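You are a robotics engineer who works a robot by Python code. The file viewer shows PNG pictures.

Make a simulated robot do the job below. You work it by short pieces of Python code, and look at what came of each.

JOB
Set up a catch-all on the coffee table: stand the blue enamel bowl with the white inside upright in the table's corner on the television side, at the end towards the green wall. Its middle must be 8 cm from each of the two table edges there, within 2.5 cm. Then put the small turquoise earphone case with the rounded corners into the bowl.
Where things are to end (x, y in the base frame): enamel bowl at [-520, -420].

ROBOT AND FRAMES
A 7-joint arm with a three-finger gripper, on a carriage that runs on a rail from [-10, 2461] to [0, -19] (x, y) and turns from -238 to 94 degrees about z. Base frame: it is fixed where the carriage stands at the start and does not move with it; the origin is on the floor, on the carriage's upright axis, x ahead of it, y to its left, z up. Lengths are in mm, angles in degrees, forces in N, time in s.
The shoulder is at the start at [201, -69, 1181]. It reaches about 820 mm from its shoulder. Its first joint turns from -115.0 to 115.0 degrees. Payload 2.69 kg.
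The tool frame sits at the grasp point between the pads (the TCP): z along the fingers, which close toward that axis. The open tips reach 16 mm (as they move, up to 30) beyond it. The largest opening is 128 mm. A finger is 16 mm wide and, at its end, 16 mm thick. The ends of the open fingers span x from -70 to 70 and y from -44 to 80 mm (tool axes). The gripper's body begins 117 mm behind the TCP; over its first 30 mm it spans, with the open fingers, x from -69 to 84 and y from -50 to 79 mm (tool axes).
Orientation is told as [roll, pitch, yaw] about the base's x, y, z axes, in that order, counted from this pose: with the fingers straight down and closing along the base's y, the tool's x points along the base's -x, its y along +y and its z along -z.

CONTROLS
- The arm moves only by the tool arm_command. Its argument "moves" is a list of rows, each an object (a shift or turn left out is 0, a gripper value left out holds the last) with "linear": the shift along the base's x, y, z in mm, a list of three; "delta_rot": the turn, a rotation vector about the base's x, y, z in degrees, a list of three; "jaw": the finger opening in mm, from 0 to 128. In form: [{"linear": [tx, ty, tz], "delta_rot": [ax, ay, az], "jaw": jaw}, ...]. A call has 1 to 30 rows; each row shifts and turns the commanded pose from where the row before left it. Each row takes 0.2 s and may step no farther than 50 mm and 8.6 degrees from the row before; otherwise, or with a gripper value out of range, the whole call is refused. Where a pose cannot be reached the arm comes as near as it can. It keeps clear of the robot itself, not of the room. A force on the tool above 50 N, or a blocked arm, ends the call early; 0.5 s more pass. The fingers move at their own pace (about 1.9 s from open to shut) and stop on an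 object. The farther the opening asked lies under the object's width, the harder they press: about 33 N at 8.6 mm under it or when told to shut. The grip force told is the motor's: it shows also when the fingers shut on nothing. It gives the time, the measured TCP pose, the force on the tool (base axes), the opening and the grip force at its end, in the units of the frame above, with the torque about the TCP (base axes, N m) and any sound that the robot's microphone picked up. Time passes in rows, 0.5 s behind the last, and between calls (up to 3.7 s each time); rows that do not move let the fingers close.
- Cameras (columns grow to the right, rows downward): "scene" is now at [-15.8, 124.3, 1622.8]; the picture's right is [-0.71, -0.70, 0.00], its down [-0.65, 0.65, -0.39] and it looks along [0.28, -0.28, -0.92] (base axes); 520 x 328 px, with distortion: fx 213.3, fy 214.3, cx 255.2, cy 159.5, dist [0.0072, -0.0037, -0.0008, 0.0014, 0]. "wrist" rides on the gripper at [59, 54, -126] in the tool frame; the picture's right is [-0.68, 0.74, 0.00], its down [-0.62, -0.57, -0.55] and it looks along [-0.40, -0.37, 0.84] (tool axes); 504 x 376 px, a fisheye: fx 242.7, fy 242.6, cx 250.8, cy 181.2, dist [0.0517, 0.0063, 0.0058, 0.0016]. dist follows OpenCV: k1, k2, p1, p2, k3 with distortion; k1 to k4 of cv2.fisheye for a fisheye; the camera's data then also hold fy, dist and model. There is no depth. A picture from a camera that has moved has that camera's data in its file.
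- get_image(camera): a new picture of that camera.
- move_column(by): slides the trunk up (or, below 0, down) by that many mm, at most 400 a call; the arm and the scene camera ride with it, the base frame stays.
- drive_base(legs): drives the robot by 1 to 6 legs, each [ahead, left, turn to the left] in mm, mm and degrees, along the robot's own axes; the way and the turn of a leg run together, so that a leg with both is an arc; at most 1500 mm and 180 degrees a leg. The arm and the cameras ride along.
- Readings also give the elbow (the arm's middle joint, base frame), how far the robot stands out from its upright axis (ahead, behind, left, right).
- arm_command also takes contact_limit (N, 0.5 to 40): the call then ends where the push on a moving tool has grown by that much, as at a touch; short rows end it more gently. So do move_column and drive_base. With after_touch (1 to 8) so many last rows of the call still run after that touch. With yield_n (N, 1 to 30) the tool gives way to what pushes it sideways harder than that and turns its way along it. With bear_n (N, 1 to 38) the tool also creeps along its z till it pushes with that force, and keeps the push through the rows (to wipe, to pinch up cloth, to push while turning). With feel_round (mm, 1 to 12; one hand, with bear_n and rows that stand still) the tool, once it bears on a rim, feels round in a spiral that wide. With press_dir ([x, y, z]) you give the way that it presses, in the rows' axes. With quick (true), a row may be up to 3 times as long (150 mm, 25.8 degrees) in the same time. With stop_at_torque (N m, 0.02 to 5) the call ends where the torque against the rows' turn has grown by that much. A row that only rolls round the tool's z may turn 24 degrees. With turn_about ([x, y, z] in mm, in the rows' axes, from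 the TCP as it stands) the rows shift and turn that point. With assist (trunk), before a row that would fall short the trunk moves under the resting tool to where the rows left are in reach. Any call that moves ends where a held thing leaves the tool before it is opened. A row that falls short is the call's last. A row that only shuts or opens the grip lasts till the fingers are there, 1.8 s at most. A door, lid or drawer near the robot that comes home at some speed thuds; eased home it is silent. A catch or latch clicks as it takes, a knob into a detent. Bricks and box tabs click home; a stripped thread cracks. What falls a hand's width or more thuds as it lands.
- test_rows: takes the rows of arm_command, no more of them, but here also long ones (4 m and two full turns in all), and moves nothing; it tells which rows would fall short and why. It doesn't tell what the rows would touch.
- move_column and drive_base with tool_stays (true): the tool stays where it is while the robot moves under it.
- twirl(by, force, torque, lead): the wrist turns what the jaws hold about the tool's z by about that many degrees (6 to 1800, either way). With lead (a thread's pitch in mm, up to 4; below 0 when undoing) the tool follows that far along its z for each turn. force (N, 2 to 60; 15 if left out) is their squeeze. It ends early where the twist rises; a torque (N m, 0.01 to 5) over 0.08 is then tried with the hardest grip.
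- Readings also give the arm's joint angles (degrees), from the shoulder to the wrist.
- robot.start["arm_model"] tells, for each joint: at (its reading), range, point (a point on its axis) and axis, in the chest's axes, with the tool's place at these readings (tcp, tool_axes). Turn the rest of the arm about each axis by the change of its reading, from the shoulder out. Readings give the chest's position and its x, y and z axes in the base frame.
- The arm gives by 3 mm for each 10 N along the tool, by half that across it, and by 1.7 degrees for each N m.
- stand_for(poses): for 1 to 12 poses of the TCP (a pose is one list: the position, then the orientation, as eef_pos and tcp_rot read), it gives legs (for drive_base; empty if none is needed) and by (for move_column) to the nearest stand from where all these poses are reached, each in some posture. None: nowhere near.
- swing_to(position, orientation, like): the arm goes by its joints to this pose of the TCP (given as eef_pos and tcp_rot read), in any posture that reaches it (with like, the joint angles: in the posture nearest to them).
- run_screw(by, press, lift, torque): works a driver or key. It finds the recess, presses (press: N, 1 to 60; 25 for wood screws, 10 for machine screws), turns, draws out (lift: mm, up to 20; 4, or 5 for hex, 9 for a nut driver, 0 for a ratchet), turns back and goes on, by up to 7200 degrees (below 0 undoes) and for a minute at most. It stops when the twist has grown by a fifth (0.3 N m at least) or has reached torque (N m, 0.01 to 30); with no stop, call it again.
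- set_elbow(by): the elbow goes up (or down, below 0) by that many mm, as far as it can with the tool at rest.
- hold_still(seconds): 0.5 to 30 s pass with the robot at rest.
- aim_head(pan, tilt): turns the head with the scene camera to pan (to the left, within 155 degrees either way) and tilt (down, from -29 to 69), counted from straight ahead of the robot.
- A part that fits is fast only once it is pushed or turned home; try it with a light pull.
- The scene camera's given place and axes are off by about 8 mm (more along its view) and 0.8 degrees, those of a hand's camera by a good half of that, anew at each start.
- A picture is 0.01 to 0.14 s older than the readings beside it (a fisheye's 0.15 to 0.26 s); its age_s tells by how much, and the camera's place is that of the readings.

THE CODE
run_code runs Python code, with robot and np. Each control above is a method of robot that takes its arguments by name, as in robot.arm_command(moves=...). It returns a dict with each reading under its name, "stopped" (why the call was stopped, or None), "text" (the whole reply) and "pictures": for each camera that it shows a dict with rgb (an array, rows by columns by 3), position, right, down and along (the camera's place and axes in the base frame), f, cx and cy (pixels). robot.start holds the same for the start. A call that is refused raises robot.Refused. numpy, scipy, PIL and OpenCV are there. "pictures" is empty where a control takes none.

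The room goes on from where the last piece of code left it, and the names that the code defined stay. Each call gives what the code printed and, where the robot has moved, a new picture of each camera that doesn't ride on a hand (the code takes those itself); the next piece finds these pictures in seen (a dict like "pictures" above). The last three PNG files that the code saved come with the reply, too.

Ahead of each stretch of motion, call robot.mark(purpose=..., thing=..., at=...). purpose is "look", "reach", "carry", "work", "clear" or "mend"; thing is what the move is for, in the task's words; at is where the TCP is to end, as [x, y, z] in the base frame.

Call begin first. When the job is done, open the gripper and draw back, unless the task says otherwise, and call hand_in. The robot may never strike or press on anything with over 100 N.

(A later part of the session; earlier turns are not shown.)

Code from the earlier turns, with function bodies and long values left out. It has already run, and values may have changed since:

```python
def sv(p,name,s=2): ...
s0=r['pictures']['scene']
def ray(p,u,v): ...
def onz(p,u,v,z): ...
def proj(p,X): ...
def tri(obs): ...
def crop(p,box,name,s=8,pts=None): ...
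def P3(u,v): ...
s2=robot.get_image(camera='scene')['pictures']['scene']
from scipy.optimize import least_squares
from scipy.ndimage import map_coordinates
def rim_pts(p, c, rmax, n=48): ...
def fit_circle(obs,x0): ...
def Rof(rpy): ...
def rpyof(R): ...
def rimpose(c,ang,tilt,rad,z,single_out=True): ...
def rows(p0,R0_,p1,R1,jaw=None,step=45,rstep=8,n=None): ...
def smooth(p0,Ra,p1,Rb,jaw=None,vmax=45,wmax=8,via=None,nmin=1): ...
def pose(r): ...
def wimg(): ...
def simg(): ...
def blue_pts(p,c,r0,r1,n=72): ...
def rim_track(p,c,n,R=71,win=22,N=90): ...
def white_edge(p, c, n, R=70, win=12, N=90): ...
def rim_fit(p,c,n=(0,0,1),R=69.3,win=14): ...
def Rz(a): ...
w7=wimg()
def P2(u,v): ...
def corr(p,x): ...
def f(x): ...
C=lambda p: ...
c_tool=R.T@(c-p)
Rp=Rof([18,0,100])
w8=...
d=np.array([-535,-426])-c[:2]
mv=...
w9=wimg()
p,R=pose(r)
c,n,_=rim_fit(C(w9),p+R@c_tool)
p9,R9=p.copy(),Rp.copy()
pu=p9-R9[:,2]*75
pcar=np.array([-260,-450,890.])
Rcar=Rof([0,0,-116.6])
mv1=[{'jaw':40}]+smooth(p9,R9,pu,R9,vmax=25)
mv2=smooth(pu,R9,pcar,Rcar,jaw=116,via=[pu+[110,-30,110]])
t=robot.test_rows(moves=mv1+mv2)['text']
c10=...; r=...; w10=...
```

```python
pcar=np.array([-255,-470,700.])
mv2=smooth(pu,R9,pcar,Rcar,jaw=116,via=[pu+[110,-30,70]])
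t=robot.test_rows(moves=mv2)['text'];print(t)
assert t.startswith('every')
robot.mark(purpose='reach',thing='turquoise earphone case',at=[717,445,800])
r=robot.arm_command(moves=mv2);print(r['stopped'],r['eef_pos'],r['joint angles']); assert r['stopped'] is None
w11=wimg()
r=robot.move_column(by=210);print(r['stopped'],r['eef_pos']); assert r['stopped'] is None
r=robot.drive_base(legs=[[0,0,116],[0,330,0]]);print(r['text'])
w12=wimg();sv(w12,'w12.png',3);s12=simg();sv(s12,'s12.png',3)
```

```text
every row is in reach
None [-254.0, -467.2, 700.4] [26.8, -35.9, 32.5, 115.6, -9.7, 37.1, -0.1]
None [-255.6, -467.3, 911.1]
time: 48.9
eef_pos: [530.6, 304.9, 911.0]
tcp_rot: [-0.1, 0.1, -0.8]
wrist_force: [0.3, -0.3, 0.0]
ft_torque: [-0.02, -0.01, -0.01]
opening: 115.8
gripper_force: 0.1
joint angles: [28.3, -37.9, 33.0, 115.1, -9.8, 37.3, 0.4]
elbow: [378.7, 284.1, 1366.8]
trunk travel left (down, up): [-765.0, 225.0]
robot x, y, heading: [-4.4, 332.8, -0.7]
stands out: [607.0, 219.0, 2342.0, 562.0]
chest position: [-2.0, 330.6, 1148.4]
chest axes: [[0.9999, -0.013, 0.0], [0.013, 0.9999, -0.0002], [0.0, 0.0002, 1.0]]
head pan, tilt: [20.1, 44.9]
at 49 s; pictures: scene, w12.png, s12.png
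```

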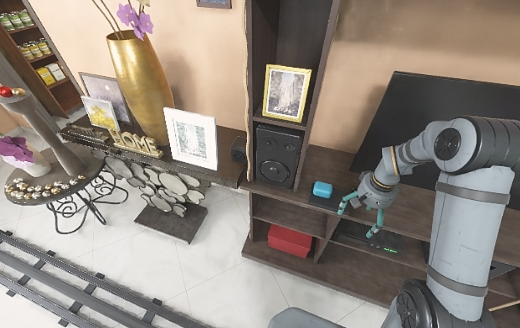

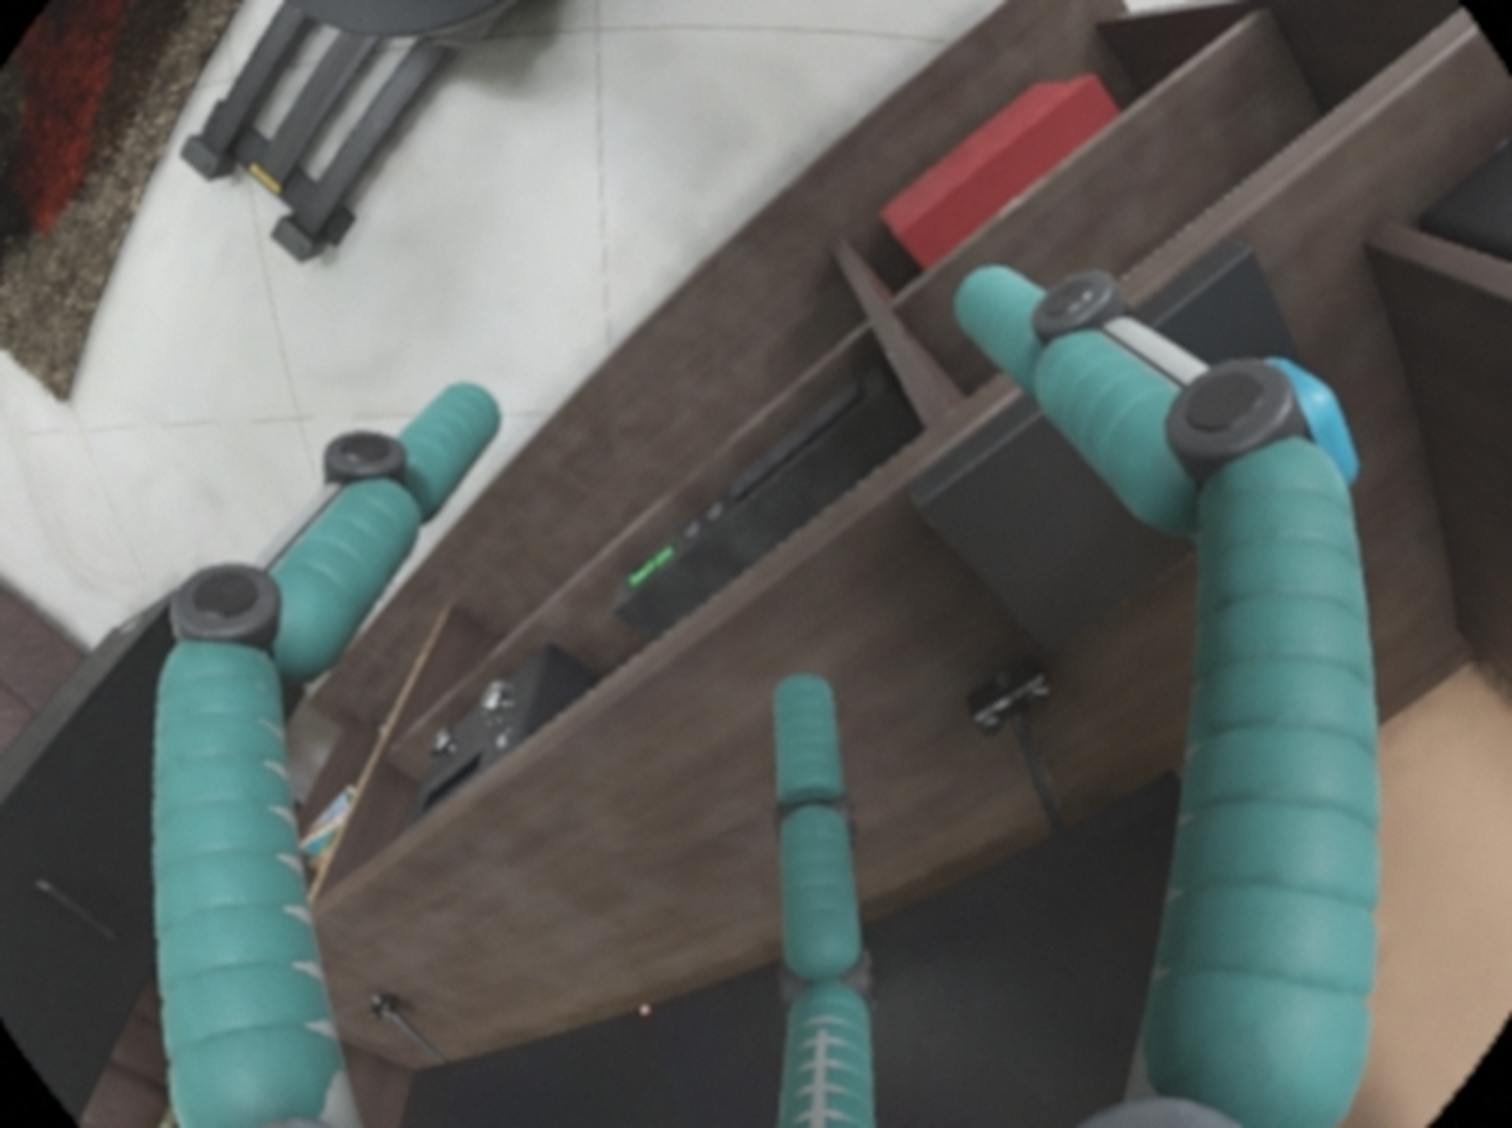

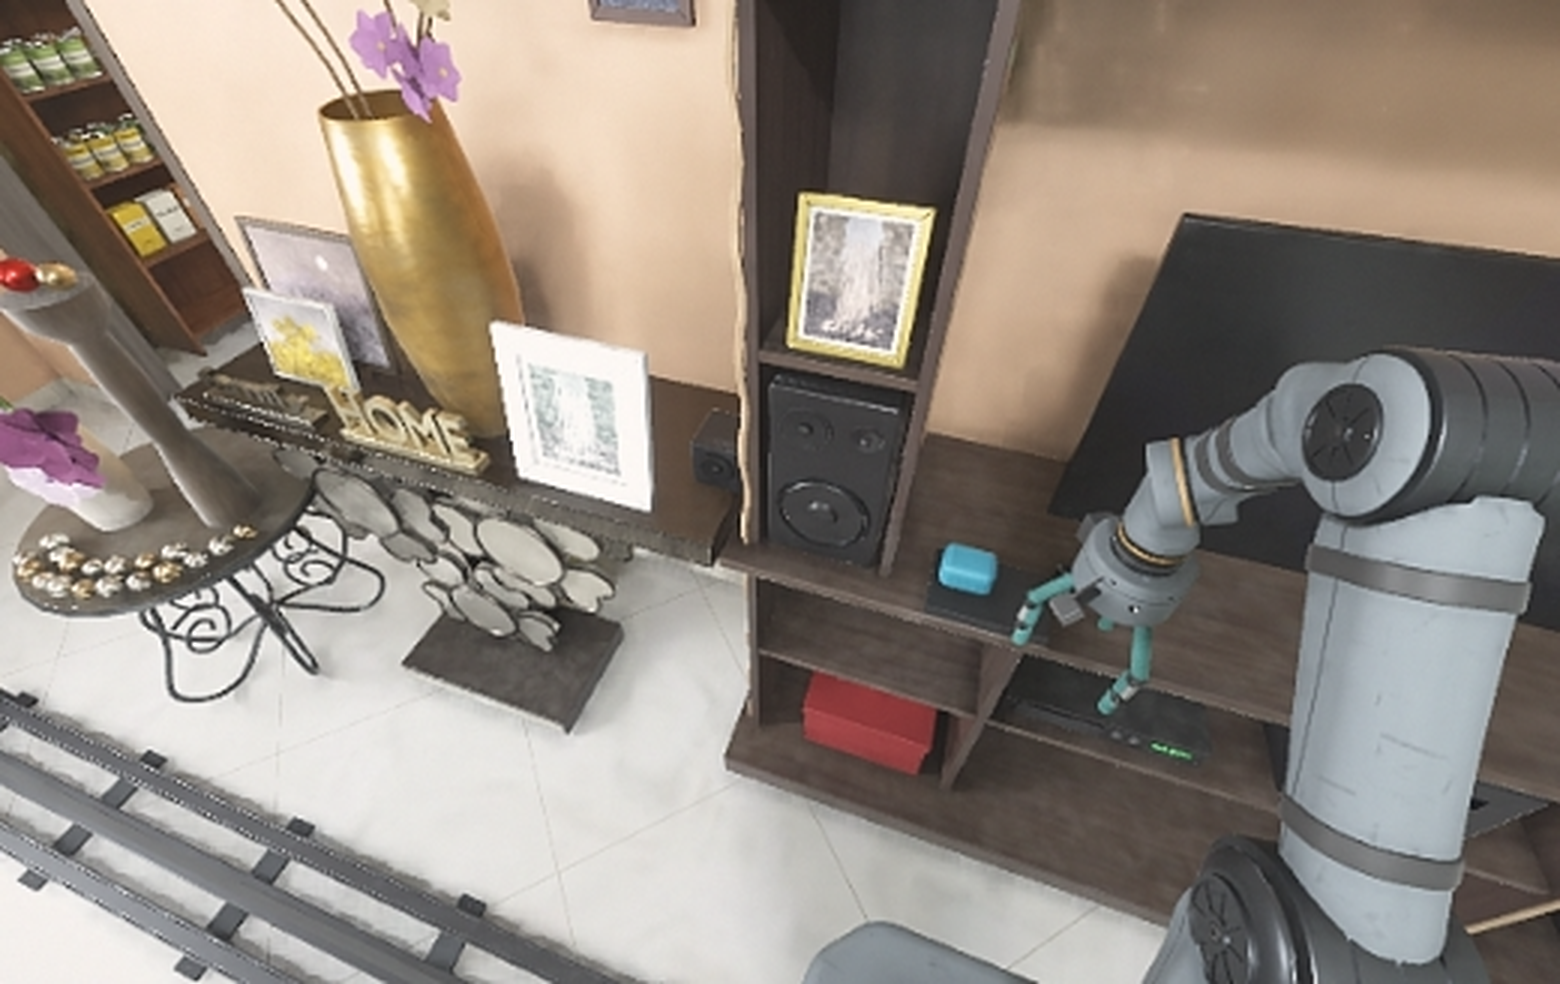

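```python
def case_pts(p,cen,n=60,rmax=None):
    im=np.asarray(p['rgb']).astype(float); b=im[:,:,2]-im[:,:,0]; g=im[:,:,2]-im[:,:,1]; uc=proj(p,cen)[0]
    if rmax is None: rmax=p['f']*85/np.linalg.norm(np.array(cen)-p['position'])*1.4
    out=[]
    for t in np.linspace(0,2*np.pi,n,endpoint=False):
        rr=np.arange(0,rmax,0.1);u=uc[0]+rr*np.cos(t);v=uc[1]+rr*np.sin(t); s=map_coordinates(b,[v,u],order=1); sg=map_coordinates(g,[v,u],order=1)
        ins=np.where((s>55)&(sg>12))[0]
        if len(ins)==0: continue
        j=ins[-1]; ref=s[max(0,j-20)]; k=np.where(s[max(0,j-20):]<ref*.48)[0]
        if len(k)==0: continue
        i=max(0,j-20)+k[0]
        if i-j>18 or i+22>=len(s) or s[i+22]>18: continue
        out.append((u[i],v[i]))
    return np.array(out)
def fit_case(obs,x0,prior):
    RS=[]
    for p,pts,w in obs:
        rs=[ray(p,u,v) for u,v in pts]; RS.append((rs[0][0],np.array([d for _,d in rs]),w))
    def f(x):
        M=Rz(x[3]);res=[]
        for o,D,w in RS:
            t=(D@(x[:3]-o))[:,None]+np.linspace(-60,60,241)[None]; X=(o-x[:3]+D[:,None]*t[...,None])@M
            q=np.abs(X)-(x[4:7]/2-x[7]); sd=np.linalg.norm(np.maximum(q,0),axis=2)+np.minimum(q.max(2),0)-x[7]; res+=list(sd.min(1)*w)
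        return np.r_[res,(x-x0)/prior]
    s=least_squares(f,np.array(x0,float),loss='soft_l1'); print('case c',s.x[:3],'yaw',s.x[3].round(1),'size',s.x[4:7],'r',s.x[7].round(1),np.std(s.fun).round(2)); return s.x
cc=[720,443,782]
obs=[(C(p_),case_pts(C(p_),cc),.4) for p_ in(s0,s2,s12)]+[(C(w12),[P3(*a) for a in[(1275,357),(1305,371),(1330,390),(1350,435),(1359,466)]],1)]
xc=fit_case(obs,np.array([*cc,0,56,78,40,10.]),np.array([50,50,50,20,20,20,20,5.]))
print('panel',tri([(C(w12),*P3(1367,243)),(C(s12),*P3(892,577)),(C(s2),*P3(712,545))]),onz(C(w12),*P3(1367,243),747))
print('box',tri([(C(w12),*P3(921,504)),(C(s2),*P3(832,593))]),tri([(C(w12),*P3(1253,251)),(C(s12),*P3(926,603))]))
crop(s12,(295,170,355,220),'c1.png',16,obs[2][1])
```

```text
case c [704.7 436.4 795.3] yaw 0.9 size [62.  78.6 49.9] r 16.4 0.36
panel (array([676.2, 541.4, 760.7]), [np.float64(2.958831580838209), np.float64(2.0543024761487456), np.float64(3.528210413813967)]) [683.6 551.9 747. ]
box (array([629.4, 306.8, 784.8]), [np.float64(3.9083066163335456), np.float64(3.908306616333349)]) (array([635.8, 483.9, 771.5]), [np.float64(2.184280135885938), np.float64(2.1842801358860027)])
at 49 s; pictures: c1.png
```

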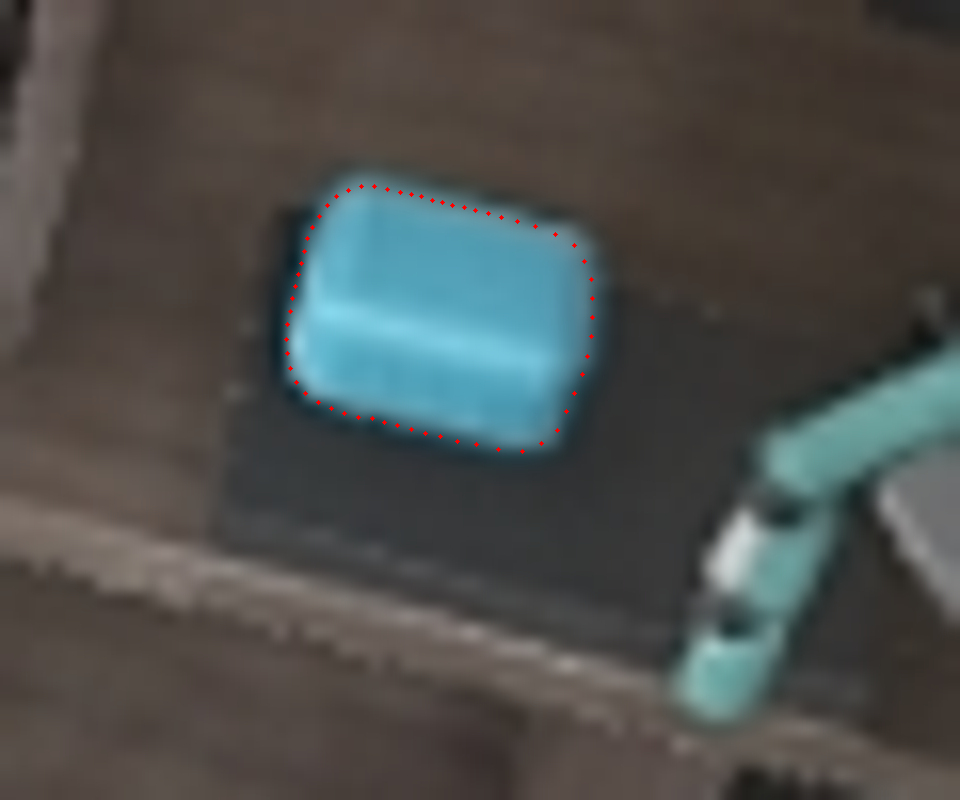

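```python
p,R=pose(r)
ph=np.array([703,438,880.]);Rh=Rof([0,0,0.5])
mv=smooth(p,R,ph,Rh,via=[[680,430,925]],vmax=40)
t=robot.test_rows(moves=mv)['text'];print(t);assert t.startswith('every')
robot.mark(purpose='reach',thing='turquoise earphone case',at=[705,438,810])
r=robot.arm_command(moves=mv);print(r['text'])
w13=wimg();sv(w13,'w13.png',3)
pts=case_pts(C(w13),xc[:3],90); obs.append((C(w13),pts,1))
xc=fit_case(obs,xc,np.array([50,50,50,20,20,20,20,5.]))
crop(w13,(170,40,370,220),'c1.png',5,pts)
```

```text
every row is in reach
time: 51.4
eef_pos: [703.1, 439.0, 880.8]
tcp_rot: [-0.2, -0.2, 0.2]
wrist_force: [0.4, -0.3, -0.6]
ft_torque: [0.01, 0.02, 0.01]
opening: 115.8
gripper_force: 0.1
joint angles: [2.1, -16.3, 65.7, 51.2, -21.0, 74.3, -7.5]
elbow: [485.1, 388.8, 1237.4]
joints allow a turn about the tool's z of: [190.0, -160.0]
trunk travel left (down, up): [-765.0, 225.0]
robot x, y, heading: [-4.4, 333.1, -0.8]
stands out: [778.0, 219.0, 2341.0, 562.0]
chest position: [-1.9, 330.7, 1148.4]
chest axes: [[0.9999, -0.0131, -0.0001], [0.0131, 0.9999, 0.0], [0.0001, 0.0, 1.0]]
head pan, tilt: [20.1, 44.9]
case c [698.5 434.6 802.2] yaw 0.1 size [59.4 78.1 51.6] r 16.5 0.53
at 51 s; pictures: scene, w13.png, c1.png
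```

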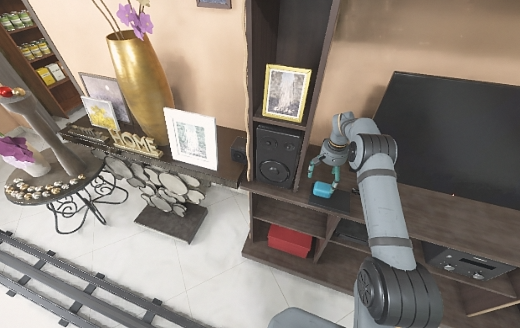

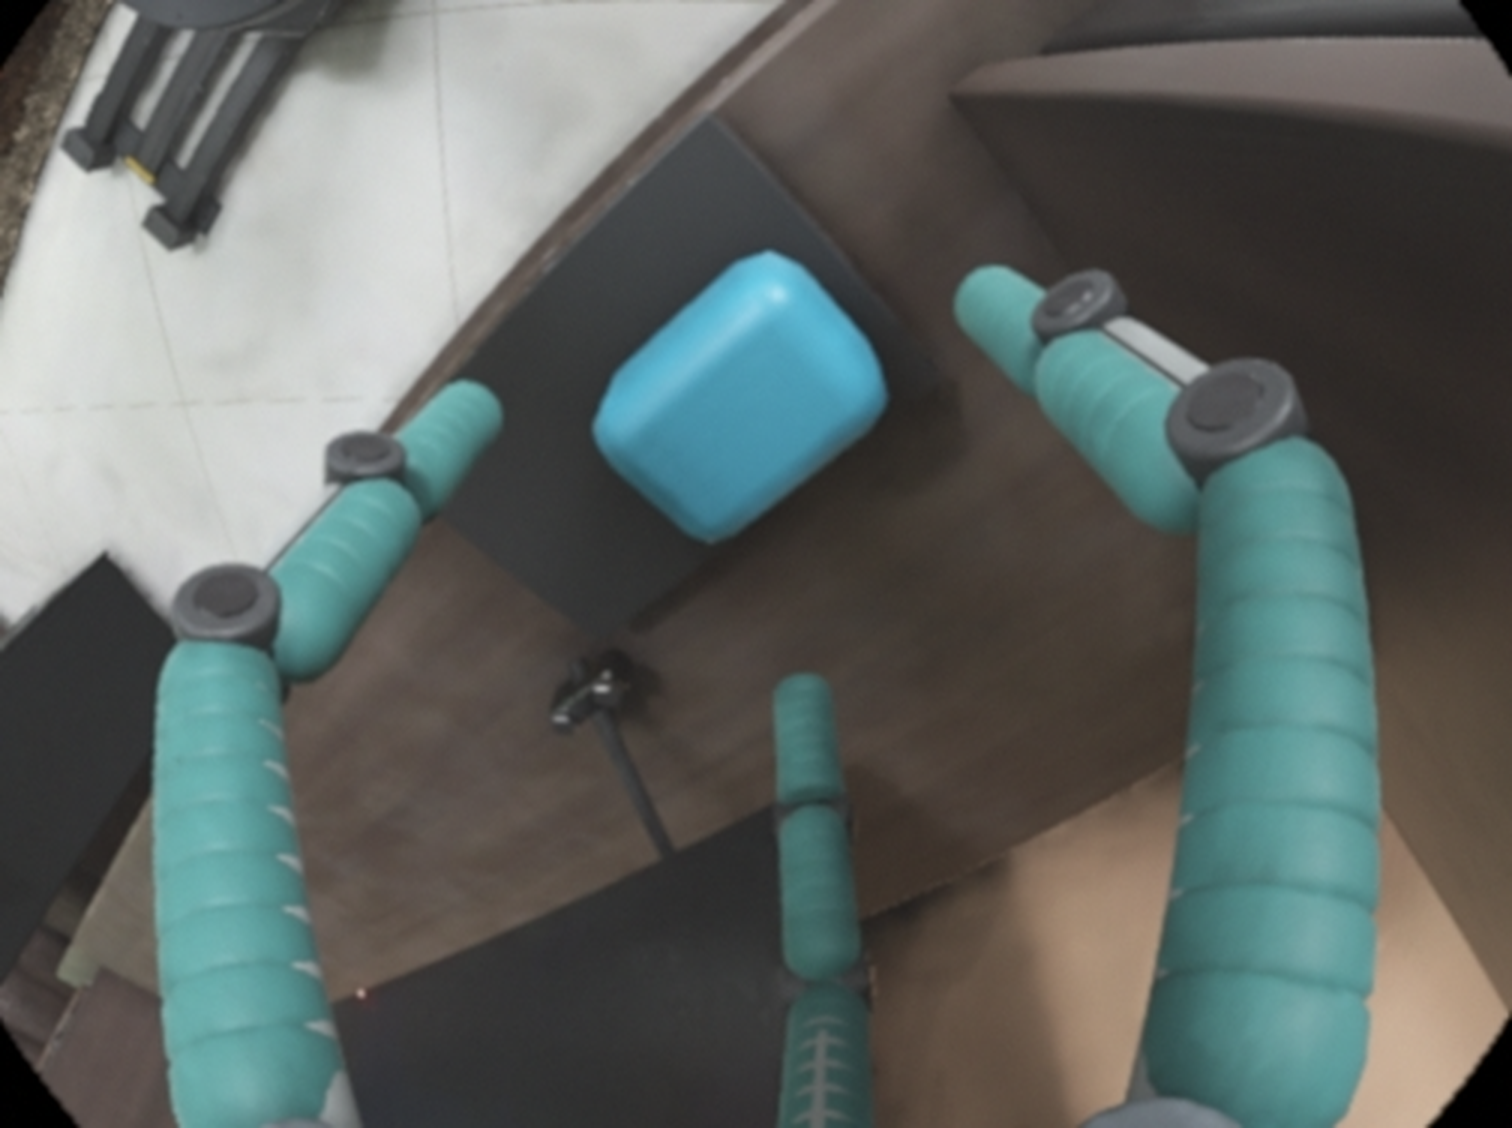

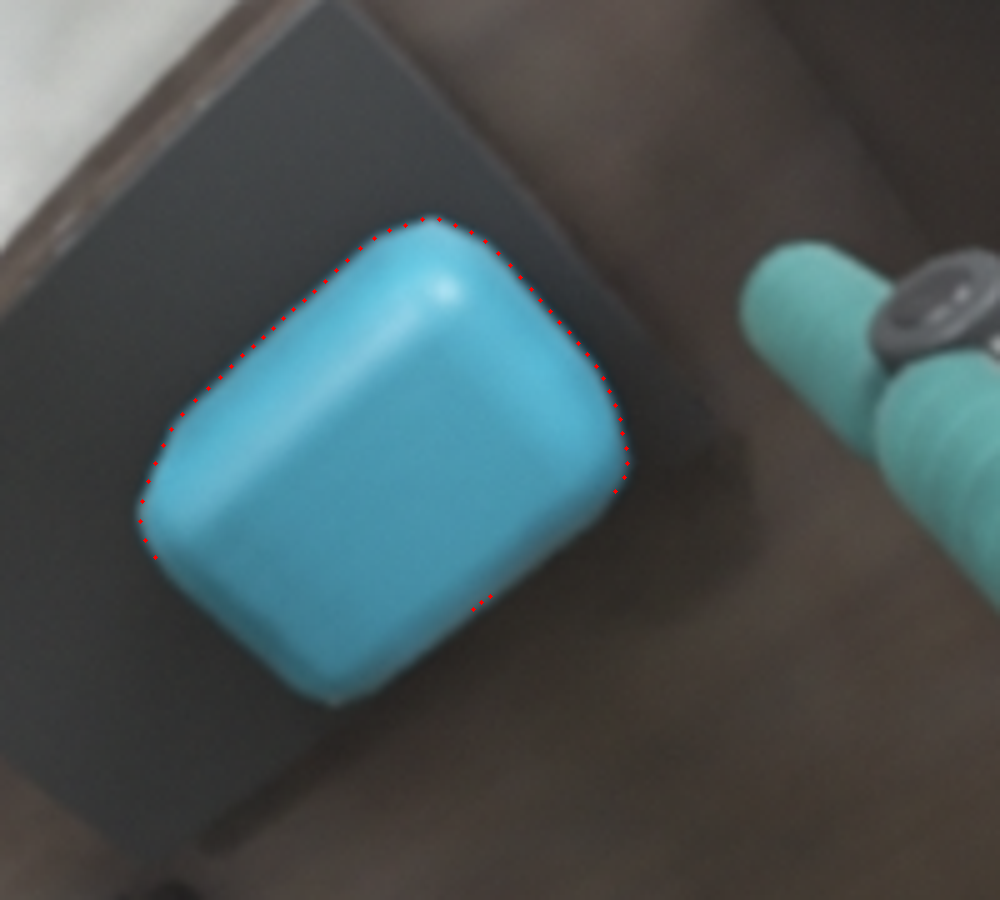

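```python
ex=[(170+u/5-.5,40+v/5-.5) for u,v in[(190,597),(240,643),(295,688),(335,704),(380,686),(440,642),(520,580),(590,523)]]
obs[-1]=(C(w13),list(pts)+ex,1)
xc=fit_case(obs,xc,np.array([50,50,50,20,20,20,20,5.]))
o2=[(a,b,w*.4) for a,b,w in obs[:3]]+[(obs[3][0],obs[3][1],2),obs[4]]
xc2=fit_case(o2,xc,np.array([50,50,50,20,20,20,20,5.]))
print('panel',tri([(C(w12),*P3(1367,243)),(C(w13),*P3(950,97))]))
print('box',tri([(C(w12),*P3(1253,251)),(C(w13),*P3(709,116))]),tri([(C(w12),*P3(1050,652)),(C(w13),*P3(600,641))]))
p,R=pose(r)
for (u,v),a in zip([(992,303),(468,413),(803,700)],(90,-30,210)):
    o,d=ray(C(w13),*P3(u,v)); o=R.T@(o-p); d=R.T@d
    print(a,66*np.array([np.cos(np.radians(a)),np.sin(np.radians(a))]),[o+d*(z-o[2])/d[2] for z in(8,12,16)])
```

```text
case c [698.3 434.5 802.5] yaw 0.3 size [59.  78.3 52.2] r 16.4 0.54
case c [698.8 433.7 800.6] yaw 0.4 size [59.4 79.2 51.9] r 16.4 0.36
panel (array([676.9, 544.9, 756.8]), [np.float64(0.7550098896781071), np.float64(0.7550098896781426)])
box (array([632.4, 481.8, 773.3]), [np.float64(0.3475369373639365), np.float64(0.3475369373639565)]) (array([749.3, 305.7, 773.8]), [np.float64(0.8593358262689215), np.float64(0.8593358262688245)])
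90 [ 0. 66.] [array([ 7.4, 65. ,  8. ]), array([ 5.8, 65.3, 12. ]), array([ 4.1, 65.7, 16. ])]
-30 [ 57.2 -33. ] [array([ 60.9, -27.9,   8. ]), array([ 60.8, -30.3,  12. ]), array([ 60.8, -32.7,  16. ])]
210 [-57.2 -33. ] [array([-48. , -29.1,   8. ]), array([-51.3, -31.5,  12. ]), array([-54.6, -34. ,  16. ])]
at 51 s; pictures: none, as the robot has not moved
```

```python
pk=np.array([702.3,436.5,817.5])
robot.mark(purpose='reach',thing='turquoise earphone case',at=pk.tolist())
r=robot.arm_command(moves=smooth(ph,Rh,pk,Rh,jaw=100,vmax=20));print(r['text'])
w14=wimg();sv(w14,'w14.png',2)
pts=case_pts(C(w14),xc2[:3],90); x3=fit_case([(C(w14),pts,1)],xc2,np.array([50,50,1,20,.3,.3,.3,.3]));print(len(pts))
if r['stopped'] is None and len(pts)>20 and np.linalg.norm(x3[:2]-xc2[:2])<6 and abs(x3[3])<6:
    r=robot.arm_command(moves=[{'jaw':60},{},{}]);print(r['text'])
    w15=wimg();sv(w15,'w15.png',2)
```

```text
time: 52.7
eef_pos: [701.8, 439.3, 816.5]
tcp_rot: [-0.2, -0.2, 0.2]
wrist_force: [-0.5, 0.2, -0.3]
ft_torque: [-0.04, -0.03, 0.02]
opening: 99.7
gripper_force: 0.0
joint angles: [1.8, -15.9, 73.7, 49.6, -18.4, 66.5, -5.0]
elbow: [493.3, 388.6, 1196.9]
joints allow a turn about the tool's z of: [180.0, -160.0]
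trunk travel left (down, up): [-765.0, 225.0]
robot x, y, heading: [-4.4, 333.1, -0.8]
stands out: [772.0, 219.0, 2341.0, 563.0]
chest position: [-1.9, 330.8, 1148.4]
chest axes: [[0.9999, -0.0131, -0.0001], [0.0131, 0.9999, 0.0], [0.0001, 0.0, 1.0]]
head pan, tilt: [20.1, 44.9]
case c [699.5 434.1 800. ] yaw 0.6 size [59.4 79.1 51.9] r 16.5 0.27
42
time: 54.3
eef_pos: [701.7, 439.0, 816.8]
tcp_rot: [-0.2, -0.3, 0.2]
wrist_force: [-0.6, 0.3, 0.0]
mean force: [0.04, -0.23, 0.18]
ft_torque: [0.0, 0.04, 0.01]
opening: 69.6
gripper_force: 30.6
joint angles: [1.8, -15.9, 73.6, 49.7, -18.4, 66.4, -5.0]
elbow: [493.3, 388.6, 1196.9]
joints allow a turn about the tool's z of: [180.0, -160.0]
trunk travel left (down, up): [-765.0, 225.0]
robot x, y, heading: [-4.4, 333.1, -0.8]
stands out: [771.0, 219.0, 2341.0, 562.0]
chest position: [-2.0, 330.7, 1148.4]
chest axes: [[0.9999, -0.0131, 0.0], [0.0131, 0.9999, 0.0], [0.0, 0.0, 1.0]]
head pan, tilt: [20.1, 44.9]
at 54 s; pictures: scene, w14.png, w15.png
```

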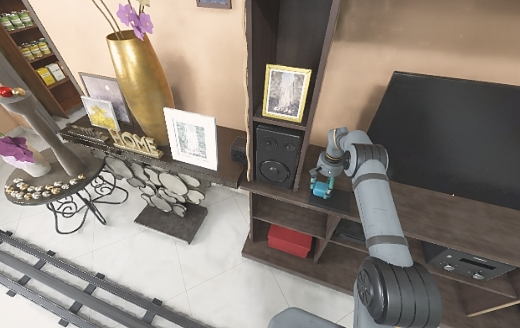

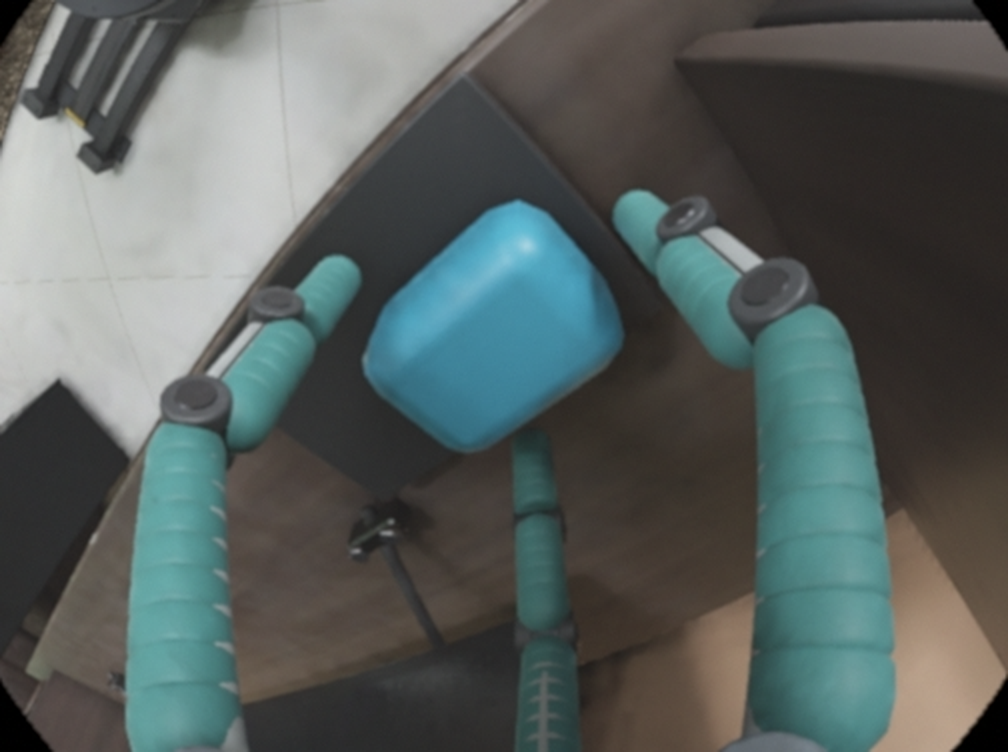

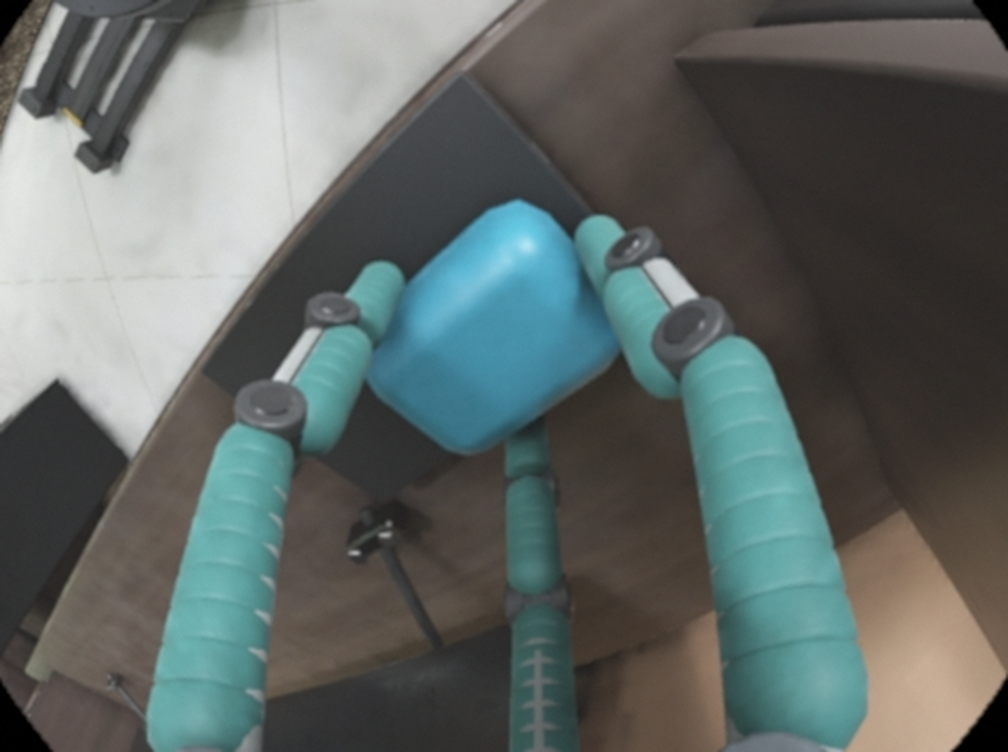

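```python
p,R=pose(r)
robot.mark(purpose='carry',thing='turquoise earphone case',at=[-537,-422,513])
pc=np.array([525,300,890.]);Rc=Rof([-10,0,-40])
mv=smooth(pk,Rh,pk+[0,0,30],Rh,vmax=16)+smooth(pk+[0,0,30],Rh,pc,Rc,via=[pk+[-40,-50,95]],vmax=38)
t=robot.test_rows(moves=mv)['text'];print(len(mv),t);assert t.startswith('every')
r=robot.arm_command(moves=mv);print(r['text'])
w16=wimg();sv(w16,'w16.png',2)
```

```text
11 every row is in reach
time: 57.1
eef_pos: [523.7, 300.8, 889.4]
tcp_rot: [-10.2, 0.1, -40.3]
wrist_force: [-0.6, 0.2, -0.5]
ft_torque: [0.03, -0.01, -0.01]
opening: 69.6
gripper_force: 30.7
joint angles: [19.9, -30.8, 39.1, 110.7, -22.0, 44.7, 47.4]
elbow: [411.4, 311.6, 1347.4]
joints allow a turn about the tool's z of: [130.0, -220.0]
trunk travel left (down, up): [-765.0, 225.0]
robot x, y, heading: [-4.4, 333.1, -0.8]
stands out: [617.0, 218.0, 2341.0, 563.0]
chest position: [-1.8, 330.9, 1148.2]
chest axes: [[0.9999, -0.0131, -0.0002], [0.0131, 0.9999, -0.0001], [0.0002, 0.0001, 1.0]]
head pan, tilt: [20.1, 44.9]
at 57 s; pictures: scene, w16.png
```

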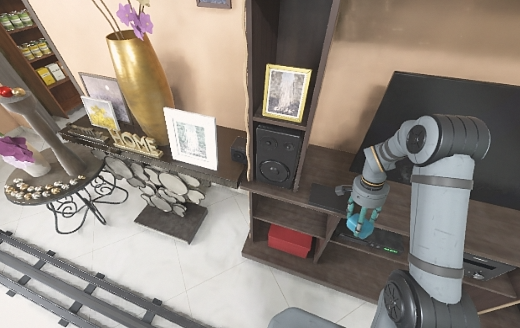

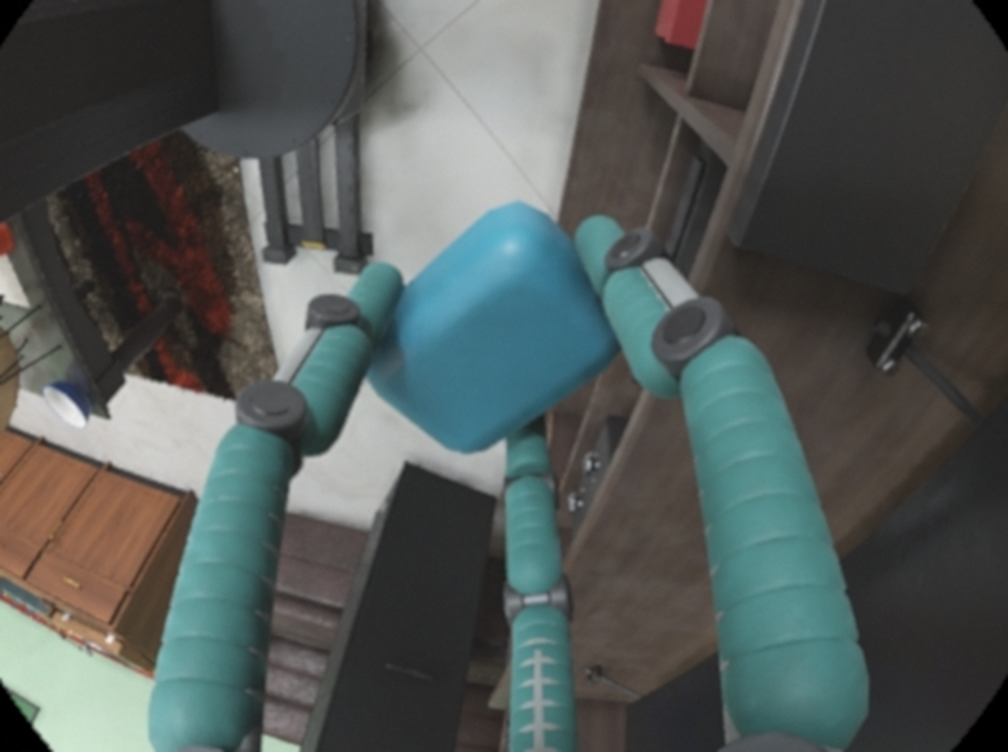

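```python
r=robot.drive_base(legs=[[0,-330,0],[0,0,-115]]);print(r['stopped'],r['eef_pos'],r['robot x, y, heading']); assert r['stopped'] is None
r=robot.move_column(by=-230);print(r['text'])
w17=wimg();sv(w17,'w17.png',3)
rim_fit(C(w17),c10);
```

```text
None [-265.6, -454.3, 890.5] [0.5, 0.1, -118.1]
time: 67.6
eef_pos: [-265.2, -455.4, 659.7]
tcp_rot: [-10.2, 0.0, -157.1]
wrist_force: [-0.2, 0.2, -0.6]
ft_torque: [-0.01, 0.01, -0.02]
opening: 69.6
gripper_force: 29.7
joint angles: [19.8, -30.7, 39.2, 110.8, -22.0, 44.5, 47.4]
elbow: [-203.7, -360.3, 1120.3]
trunk travel left (down, up): [-535.0, 455.0]
robot x, y, heading: [0.5, 0.1, -118.0]
stands out: [616.0, 2419.0, 249.0, 1357.0]
chest position: [0.2, -0.6, 919.4]
chest axes: [[-0.4638, -0.886, -0.0001], [0.886, -0.4638, 0.0], [-0.0001, -0.0001, 1.0]]
head pan, tilt: [20.1, 44.9]
rim [-219.  -482.2  827.3] lean deg [-10.6 -54.9] res 0.0 26
at 68 s; pictures: scene, w17.png
```

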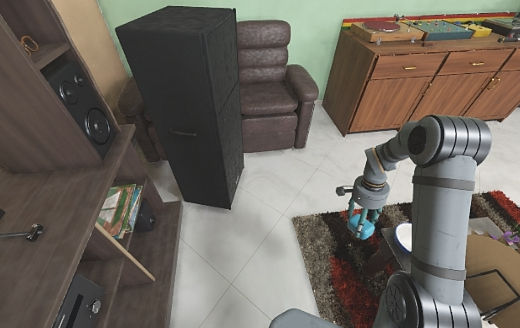

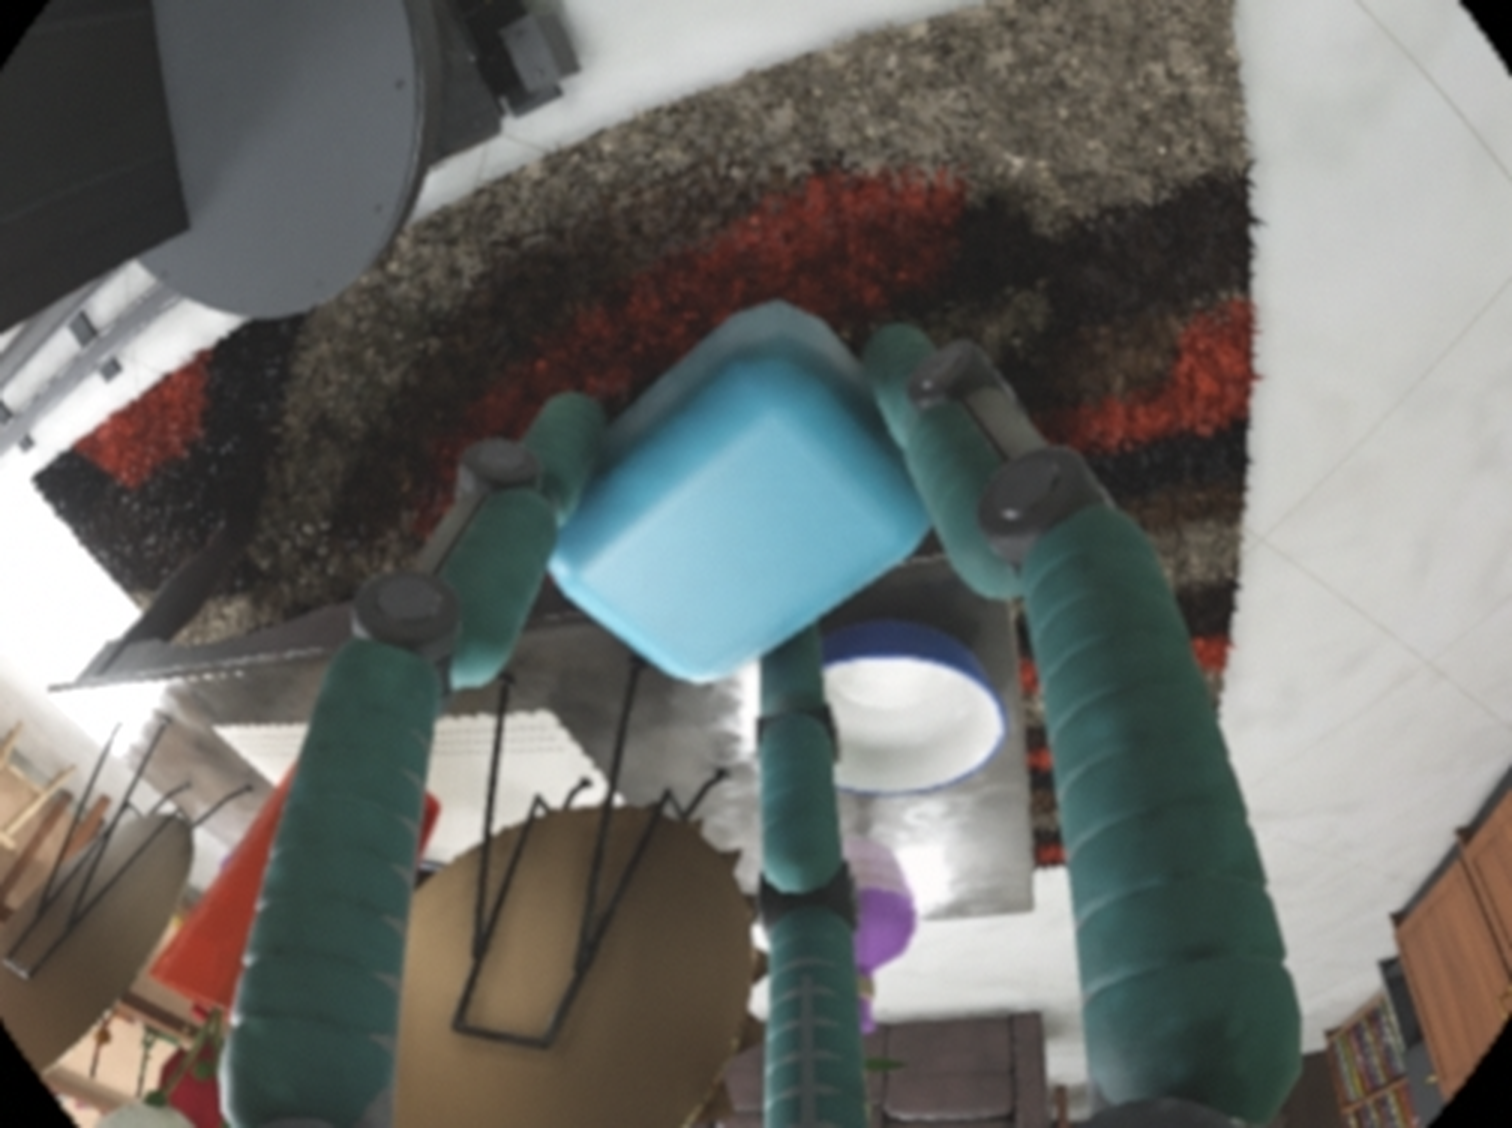

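```python
def circ(p,uv,z,R=None):
    Q=np.array([onz(p,*P3(u,v),z) for u,v in uv]); s=least_squares(lambda x:np.r_[np.hypot(Q[:,0]-x[0],Q[:,1]-x[1])-x[2],0 if R is None else (x[2]-R)*10],[*c10[:2],70]); return s.x,np.std(s.fun).round(1)
b17=circ(C(w17),[(828,664),(880,655),(935,661),(980,685),(1003,725),(985,762),(940,785),(890,792),(845,787)],516);print(b17)
print('corner',onz(C(w17),*P3(1008,600),459),onz(C(w17),*P3(925,559),459))
p,R=pose(r); Rq=Rof([-10,0,-157]); ey=Rq[:,1].copy();ey[2]=0;ey/=np.linalg.norm(ey)
bc=np.array([-537,-422.,0]); case_tool=np.array([0,-5,17.])
pf=bc+[0,0,496.7]-7*ey-Rq@case_tool; ph=pf-Rq[:,2]*70; print(pf,ph)
mv=smooth(p,R,ph,Rq,via=[[-490,-470,640]],vmax=38)
t=robot.test_rows(moves=mv+rows(ph,Rq,pf-[0,0,8],Rq))['text'];print(len(mv),t)
if t.startswith('every') and np.linalg.norm(b17[0][:2]-bc[:2])<12:
    robot.mark(purpose='carry',thing='turquoise earphone case',at=pf.tolist())
    r=robot.arm_command(moves=mv);print(r['text'])
    w18=wimg();sv(w18,'w18.png',3)
```

```text
(array([-534.9, -424.6,   70.3]), np.float64(0.7))
corner [-497.8 -508.4  459. ] [-453.8 -465.6  459. ]
[-536.7 -422.8  512.6] [-531.9 -434.   581.5]
12 every row is in reach
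time: 70.6
eef_pos: [-533.2, -433.4, 582.3]
tcp_rot: [-9.7, 0.1, -157.1]
wrist_force: [0.2, 0.5, -0.5]
ft_torque: [0.0, 0.01, 0.0]
opening: 69.6
gripper_force: 31.1
joint angles: [27.0, -7.5, 71.9, 56.4, -28.8, 65.1, 8.8]
elbow: [-363.5, -338.3, 974.0]
joints allow a turn about the tool's z of: [180.0, -180.0]
trunk travel left (down, up): [-535.0, 455.0]
robot x, y, heading: [0.5, 0.1, -118.0]
stands out: [720.0, 2419.0, 249.0, 1357.0]
chest position: [0.2, -0.6, 919.4]
chest axes: [[-0.4638, -0.886, -0.0001], [0.886, -0.4638, 0.0], [-0.0001, 0.0, 1.0]]
head pan, tilt: [20.1, 44.9]
at 71 s; pictures: scene, w18.png
```

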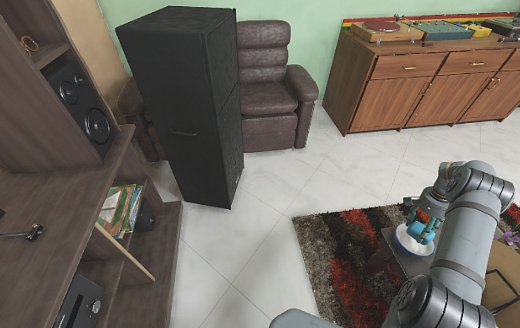

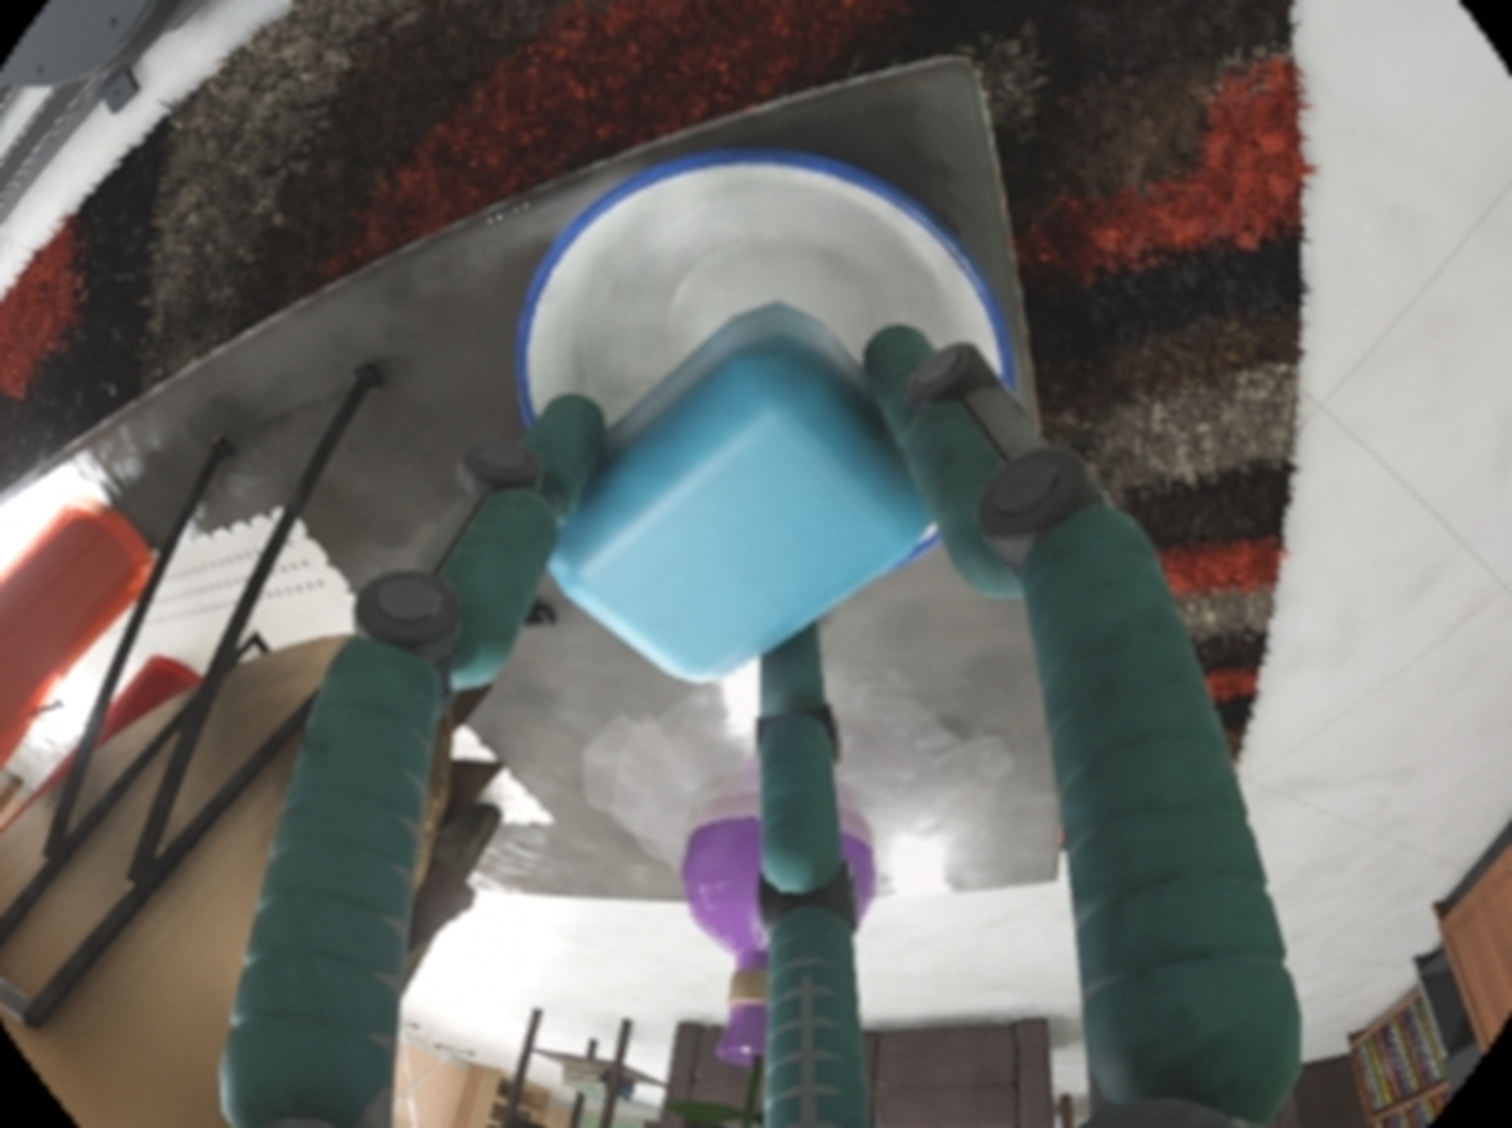

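```python
b18=circ(C(w18),[(529,415),(522,355),(538,282),(590,217),(670,170),(760,157),(840,171),(910,210),(972,275),(1007,365),(922,550)],516);print(b18)
print('corner',onz(C(w18),*P3(973,51),459))
p,R=pose(r); bc2=np.r_[b18[0][:2],0]-3.5*Rq[:,0]; print(bc2)
assert np.linalg.norm(bc2-bc)<8
pf2=pf+(bc2-bc)*0.7; d=pf2-p; print(d)
r=robot.arm_command(moves=smooth(p,Rq,pf2+[0,-1,14],Rq,vmax=14));print(r['stopped'],r['eef_pos'],r['wrist_force'])
if r['stopped'] is None and np.linalg.norm(r['wrist_force'])<2.5:
    r=robot.arm_command(moves=[{'linear':[0,0,-3]},{'linear':[0,0,-2]}]+[{'linear':[0,0,-1.2]} for _ in range(14)],contact_limit=2.5);print(r['text'])
w19=wimg();sv(w19,'w19.png',3)
```

```text
(array([-535.1, -423.5,   70.8]), np.float64(0.3))
corner [-462.4 -510.2  459. ]
[-538.3 -424.9    0. ]
[ -4.4   8.6 -69.7]
None [-534.7, -425.8, 523.4] [0.5, 0.2, -0.8]
time: 73.1
eef_pos: [-535.6, -426.7, 523.6]
tcp_rot: [-9.7, 0.1, -157.1]
wrist_force: [1.5, 0.1, 0.5]
ft_torque: [-0.02, 0.0, 0.0]
opening: 69.6
gripper_force: 30.3
joint angles: [26.6, -6.0, 81.2, 50.4, -28.0, 60.9, 10.0]
elbow: [-369.5, -338.0, 926.2]
joints allow a turn about the tool's z of: [180.0, -180.0]
trunk travel left (down, up): [-536.0, 454.0]
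robot x, y, heading: [0.5, 0.1, -118.0]
stands out: [716.0, 2419.0, 249.0, 1357.0]
chest position: [0.3, -0.5, 919.4]
chest axes: [[-0.4638, -0.886, 0.0001], [0.886, -0.4638, 0.0], [0.0001, 0.0, 1.0]]
head pan, tilt: [20.1, 44.9]
stopped in row 3: the force on the tool changed by as much as was asked; the commanded pose now lies on the row's line, as far along as the tool got
at 73 s; pictures: scene, w19.png
```

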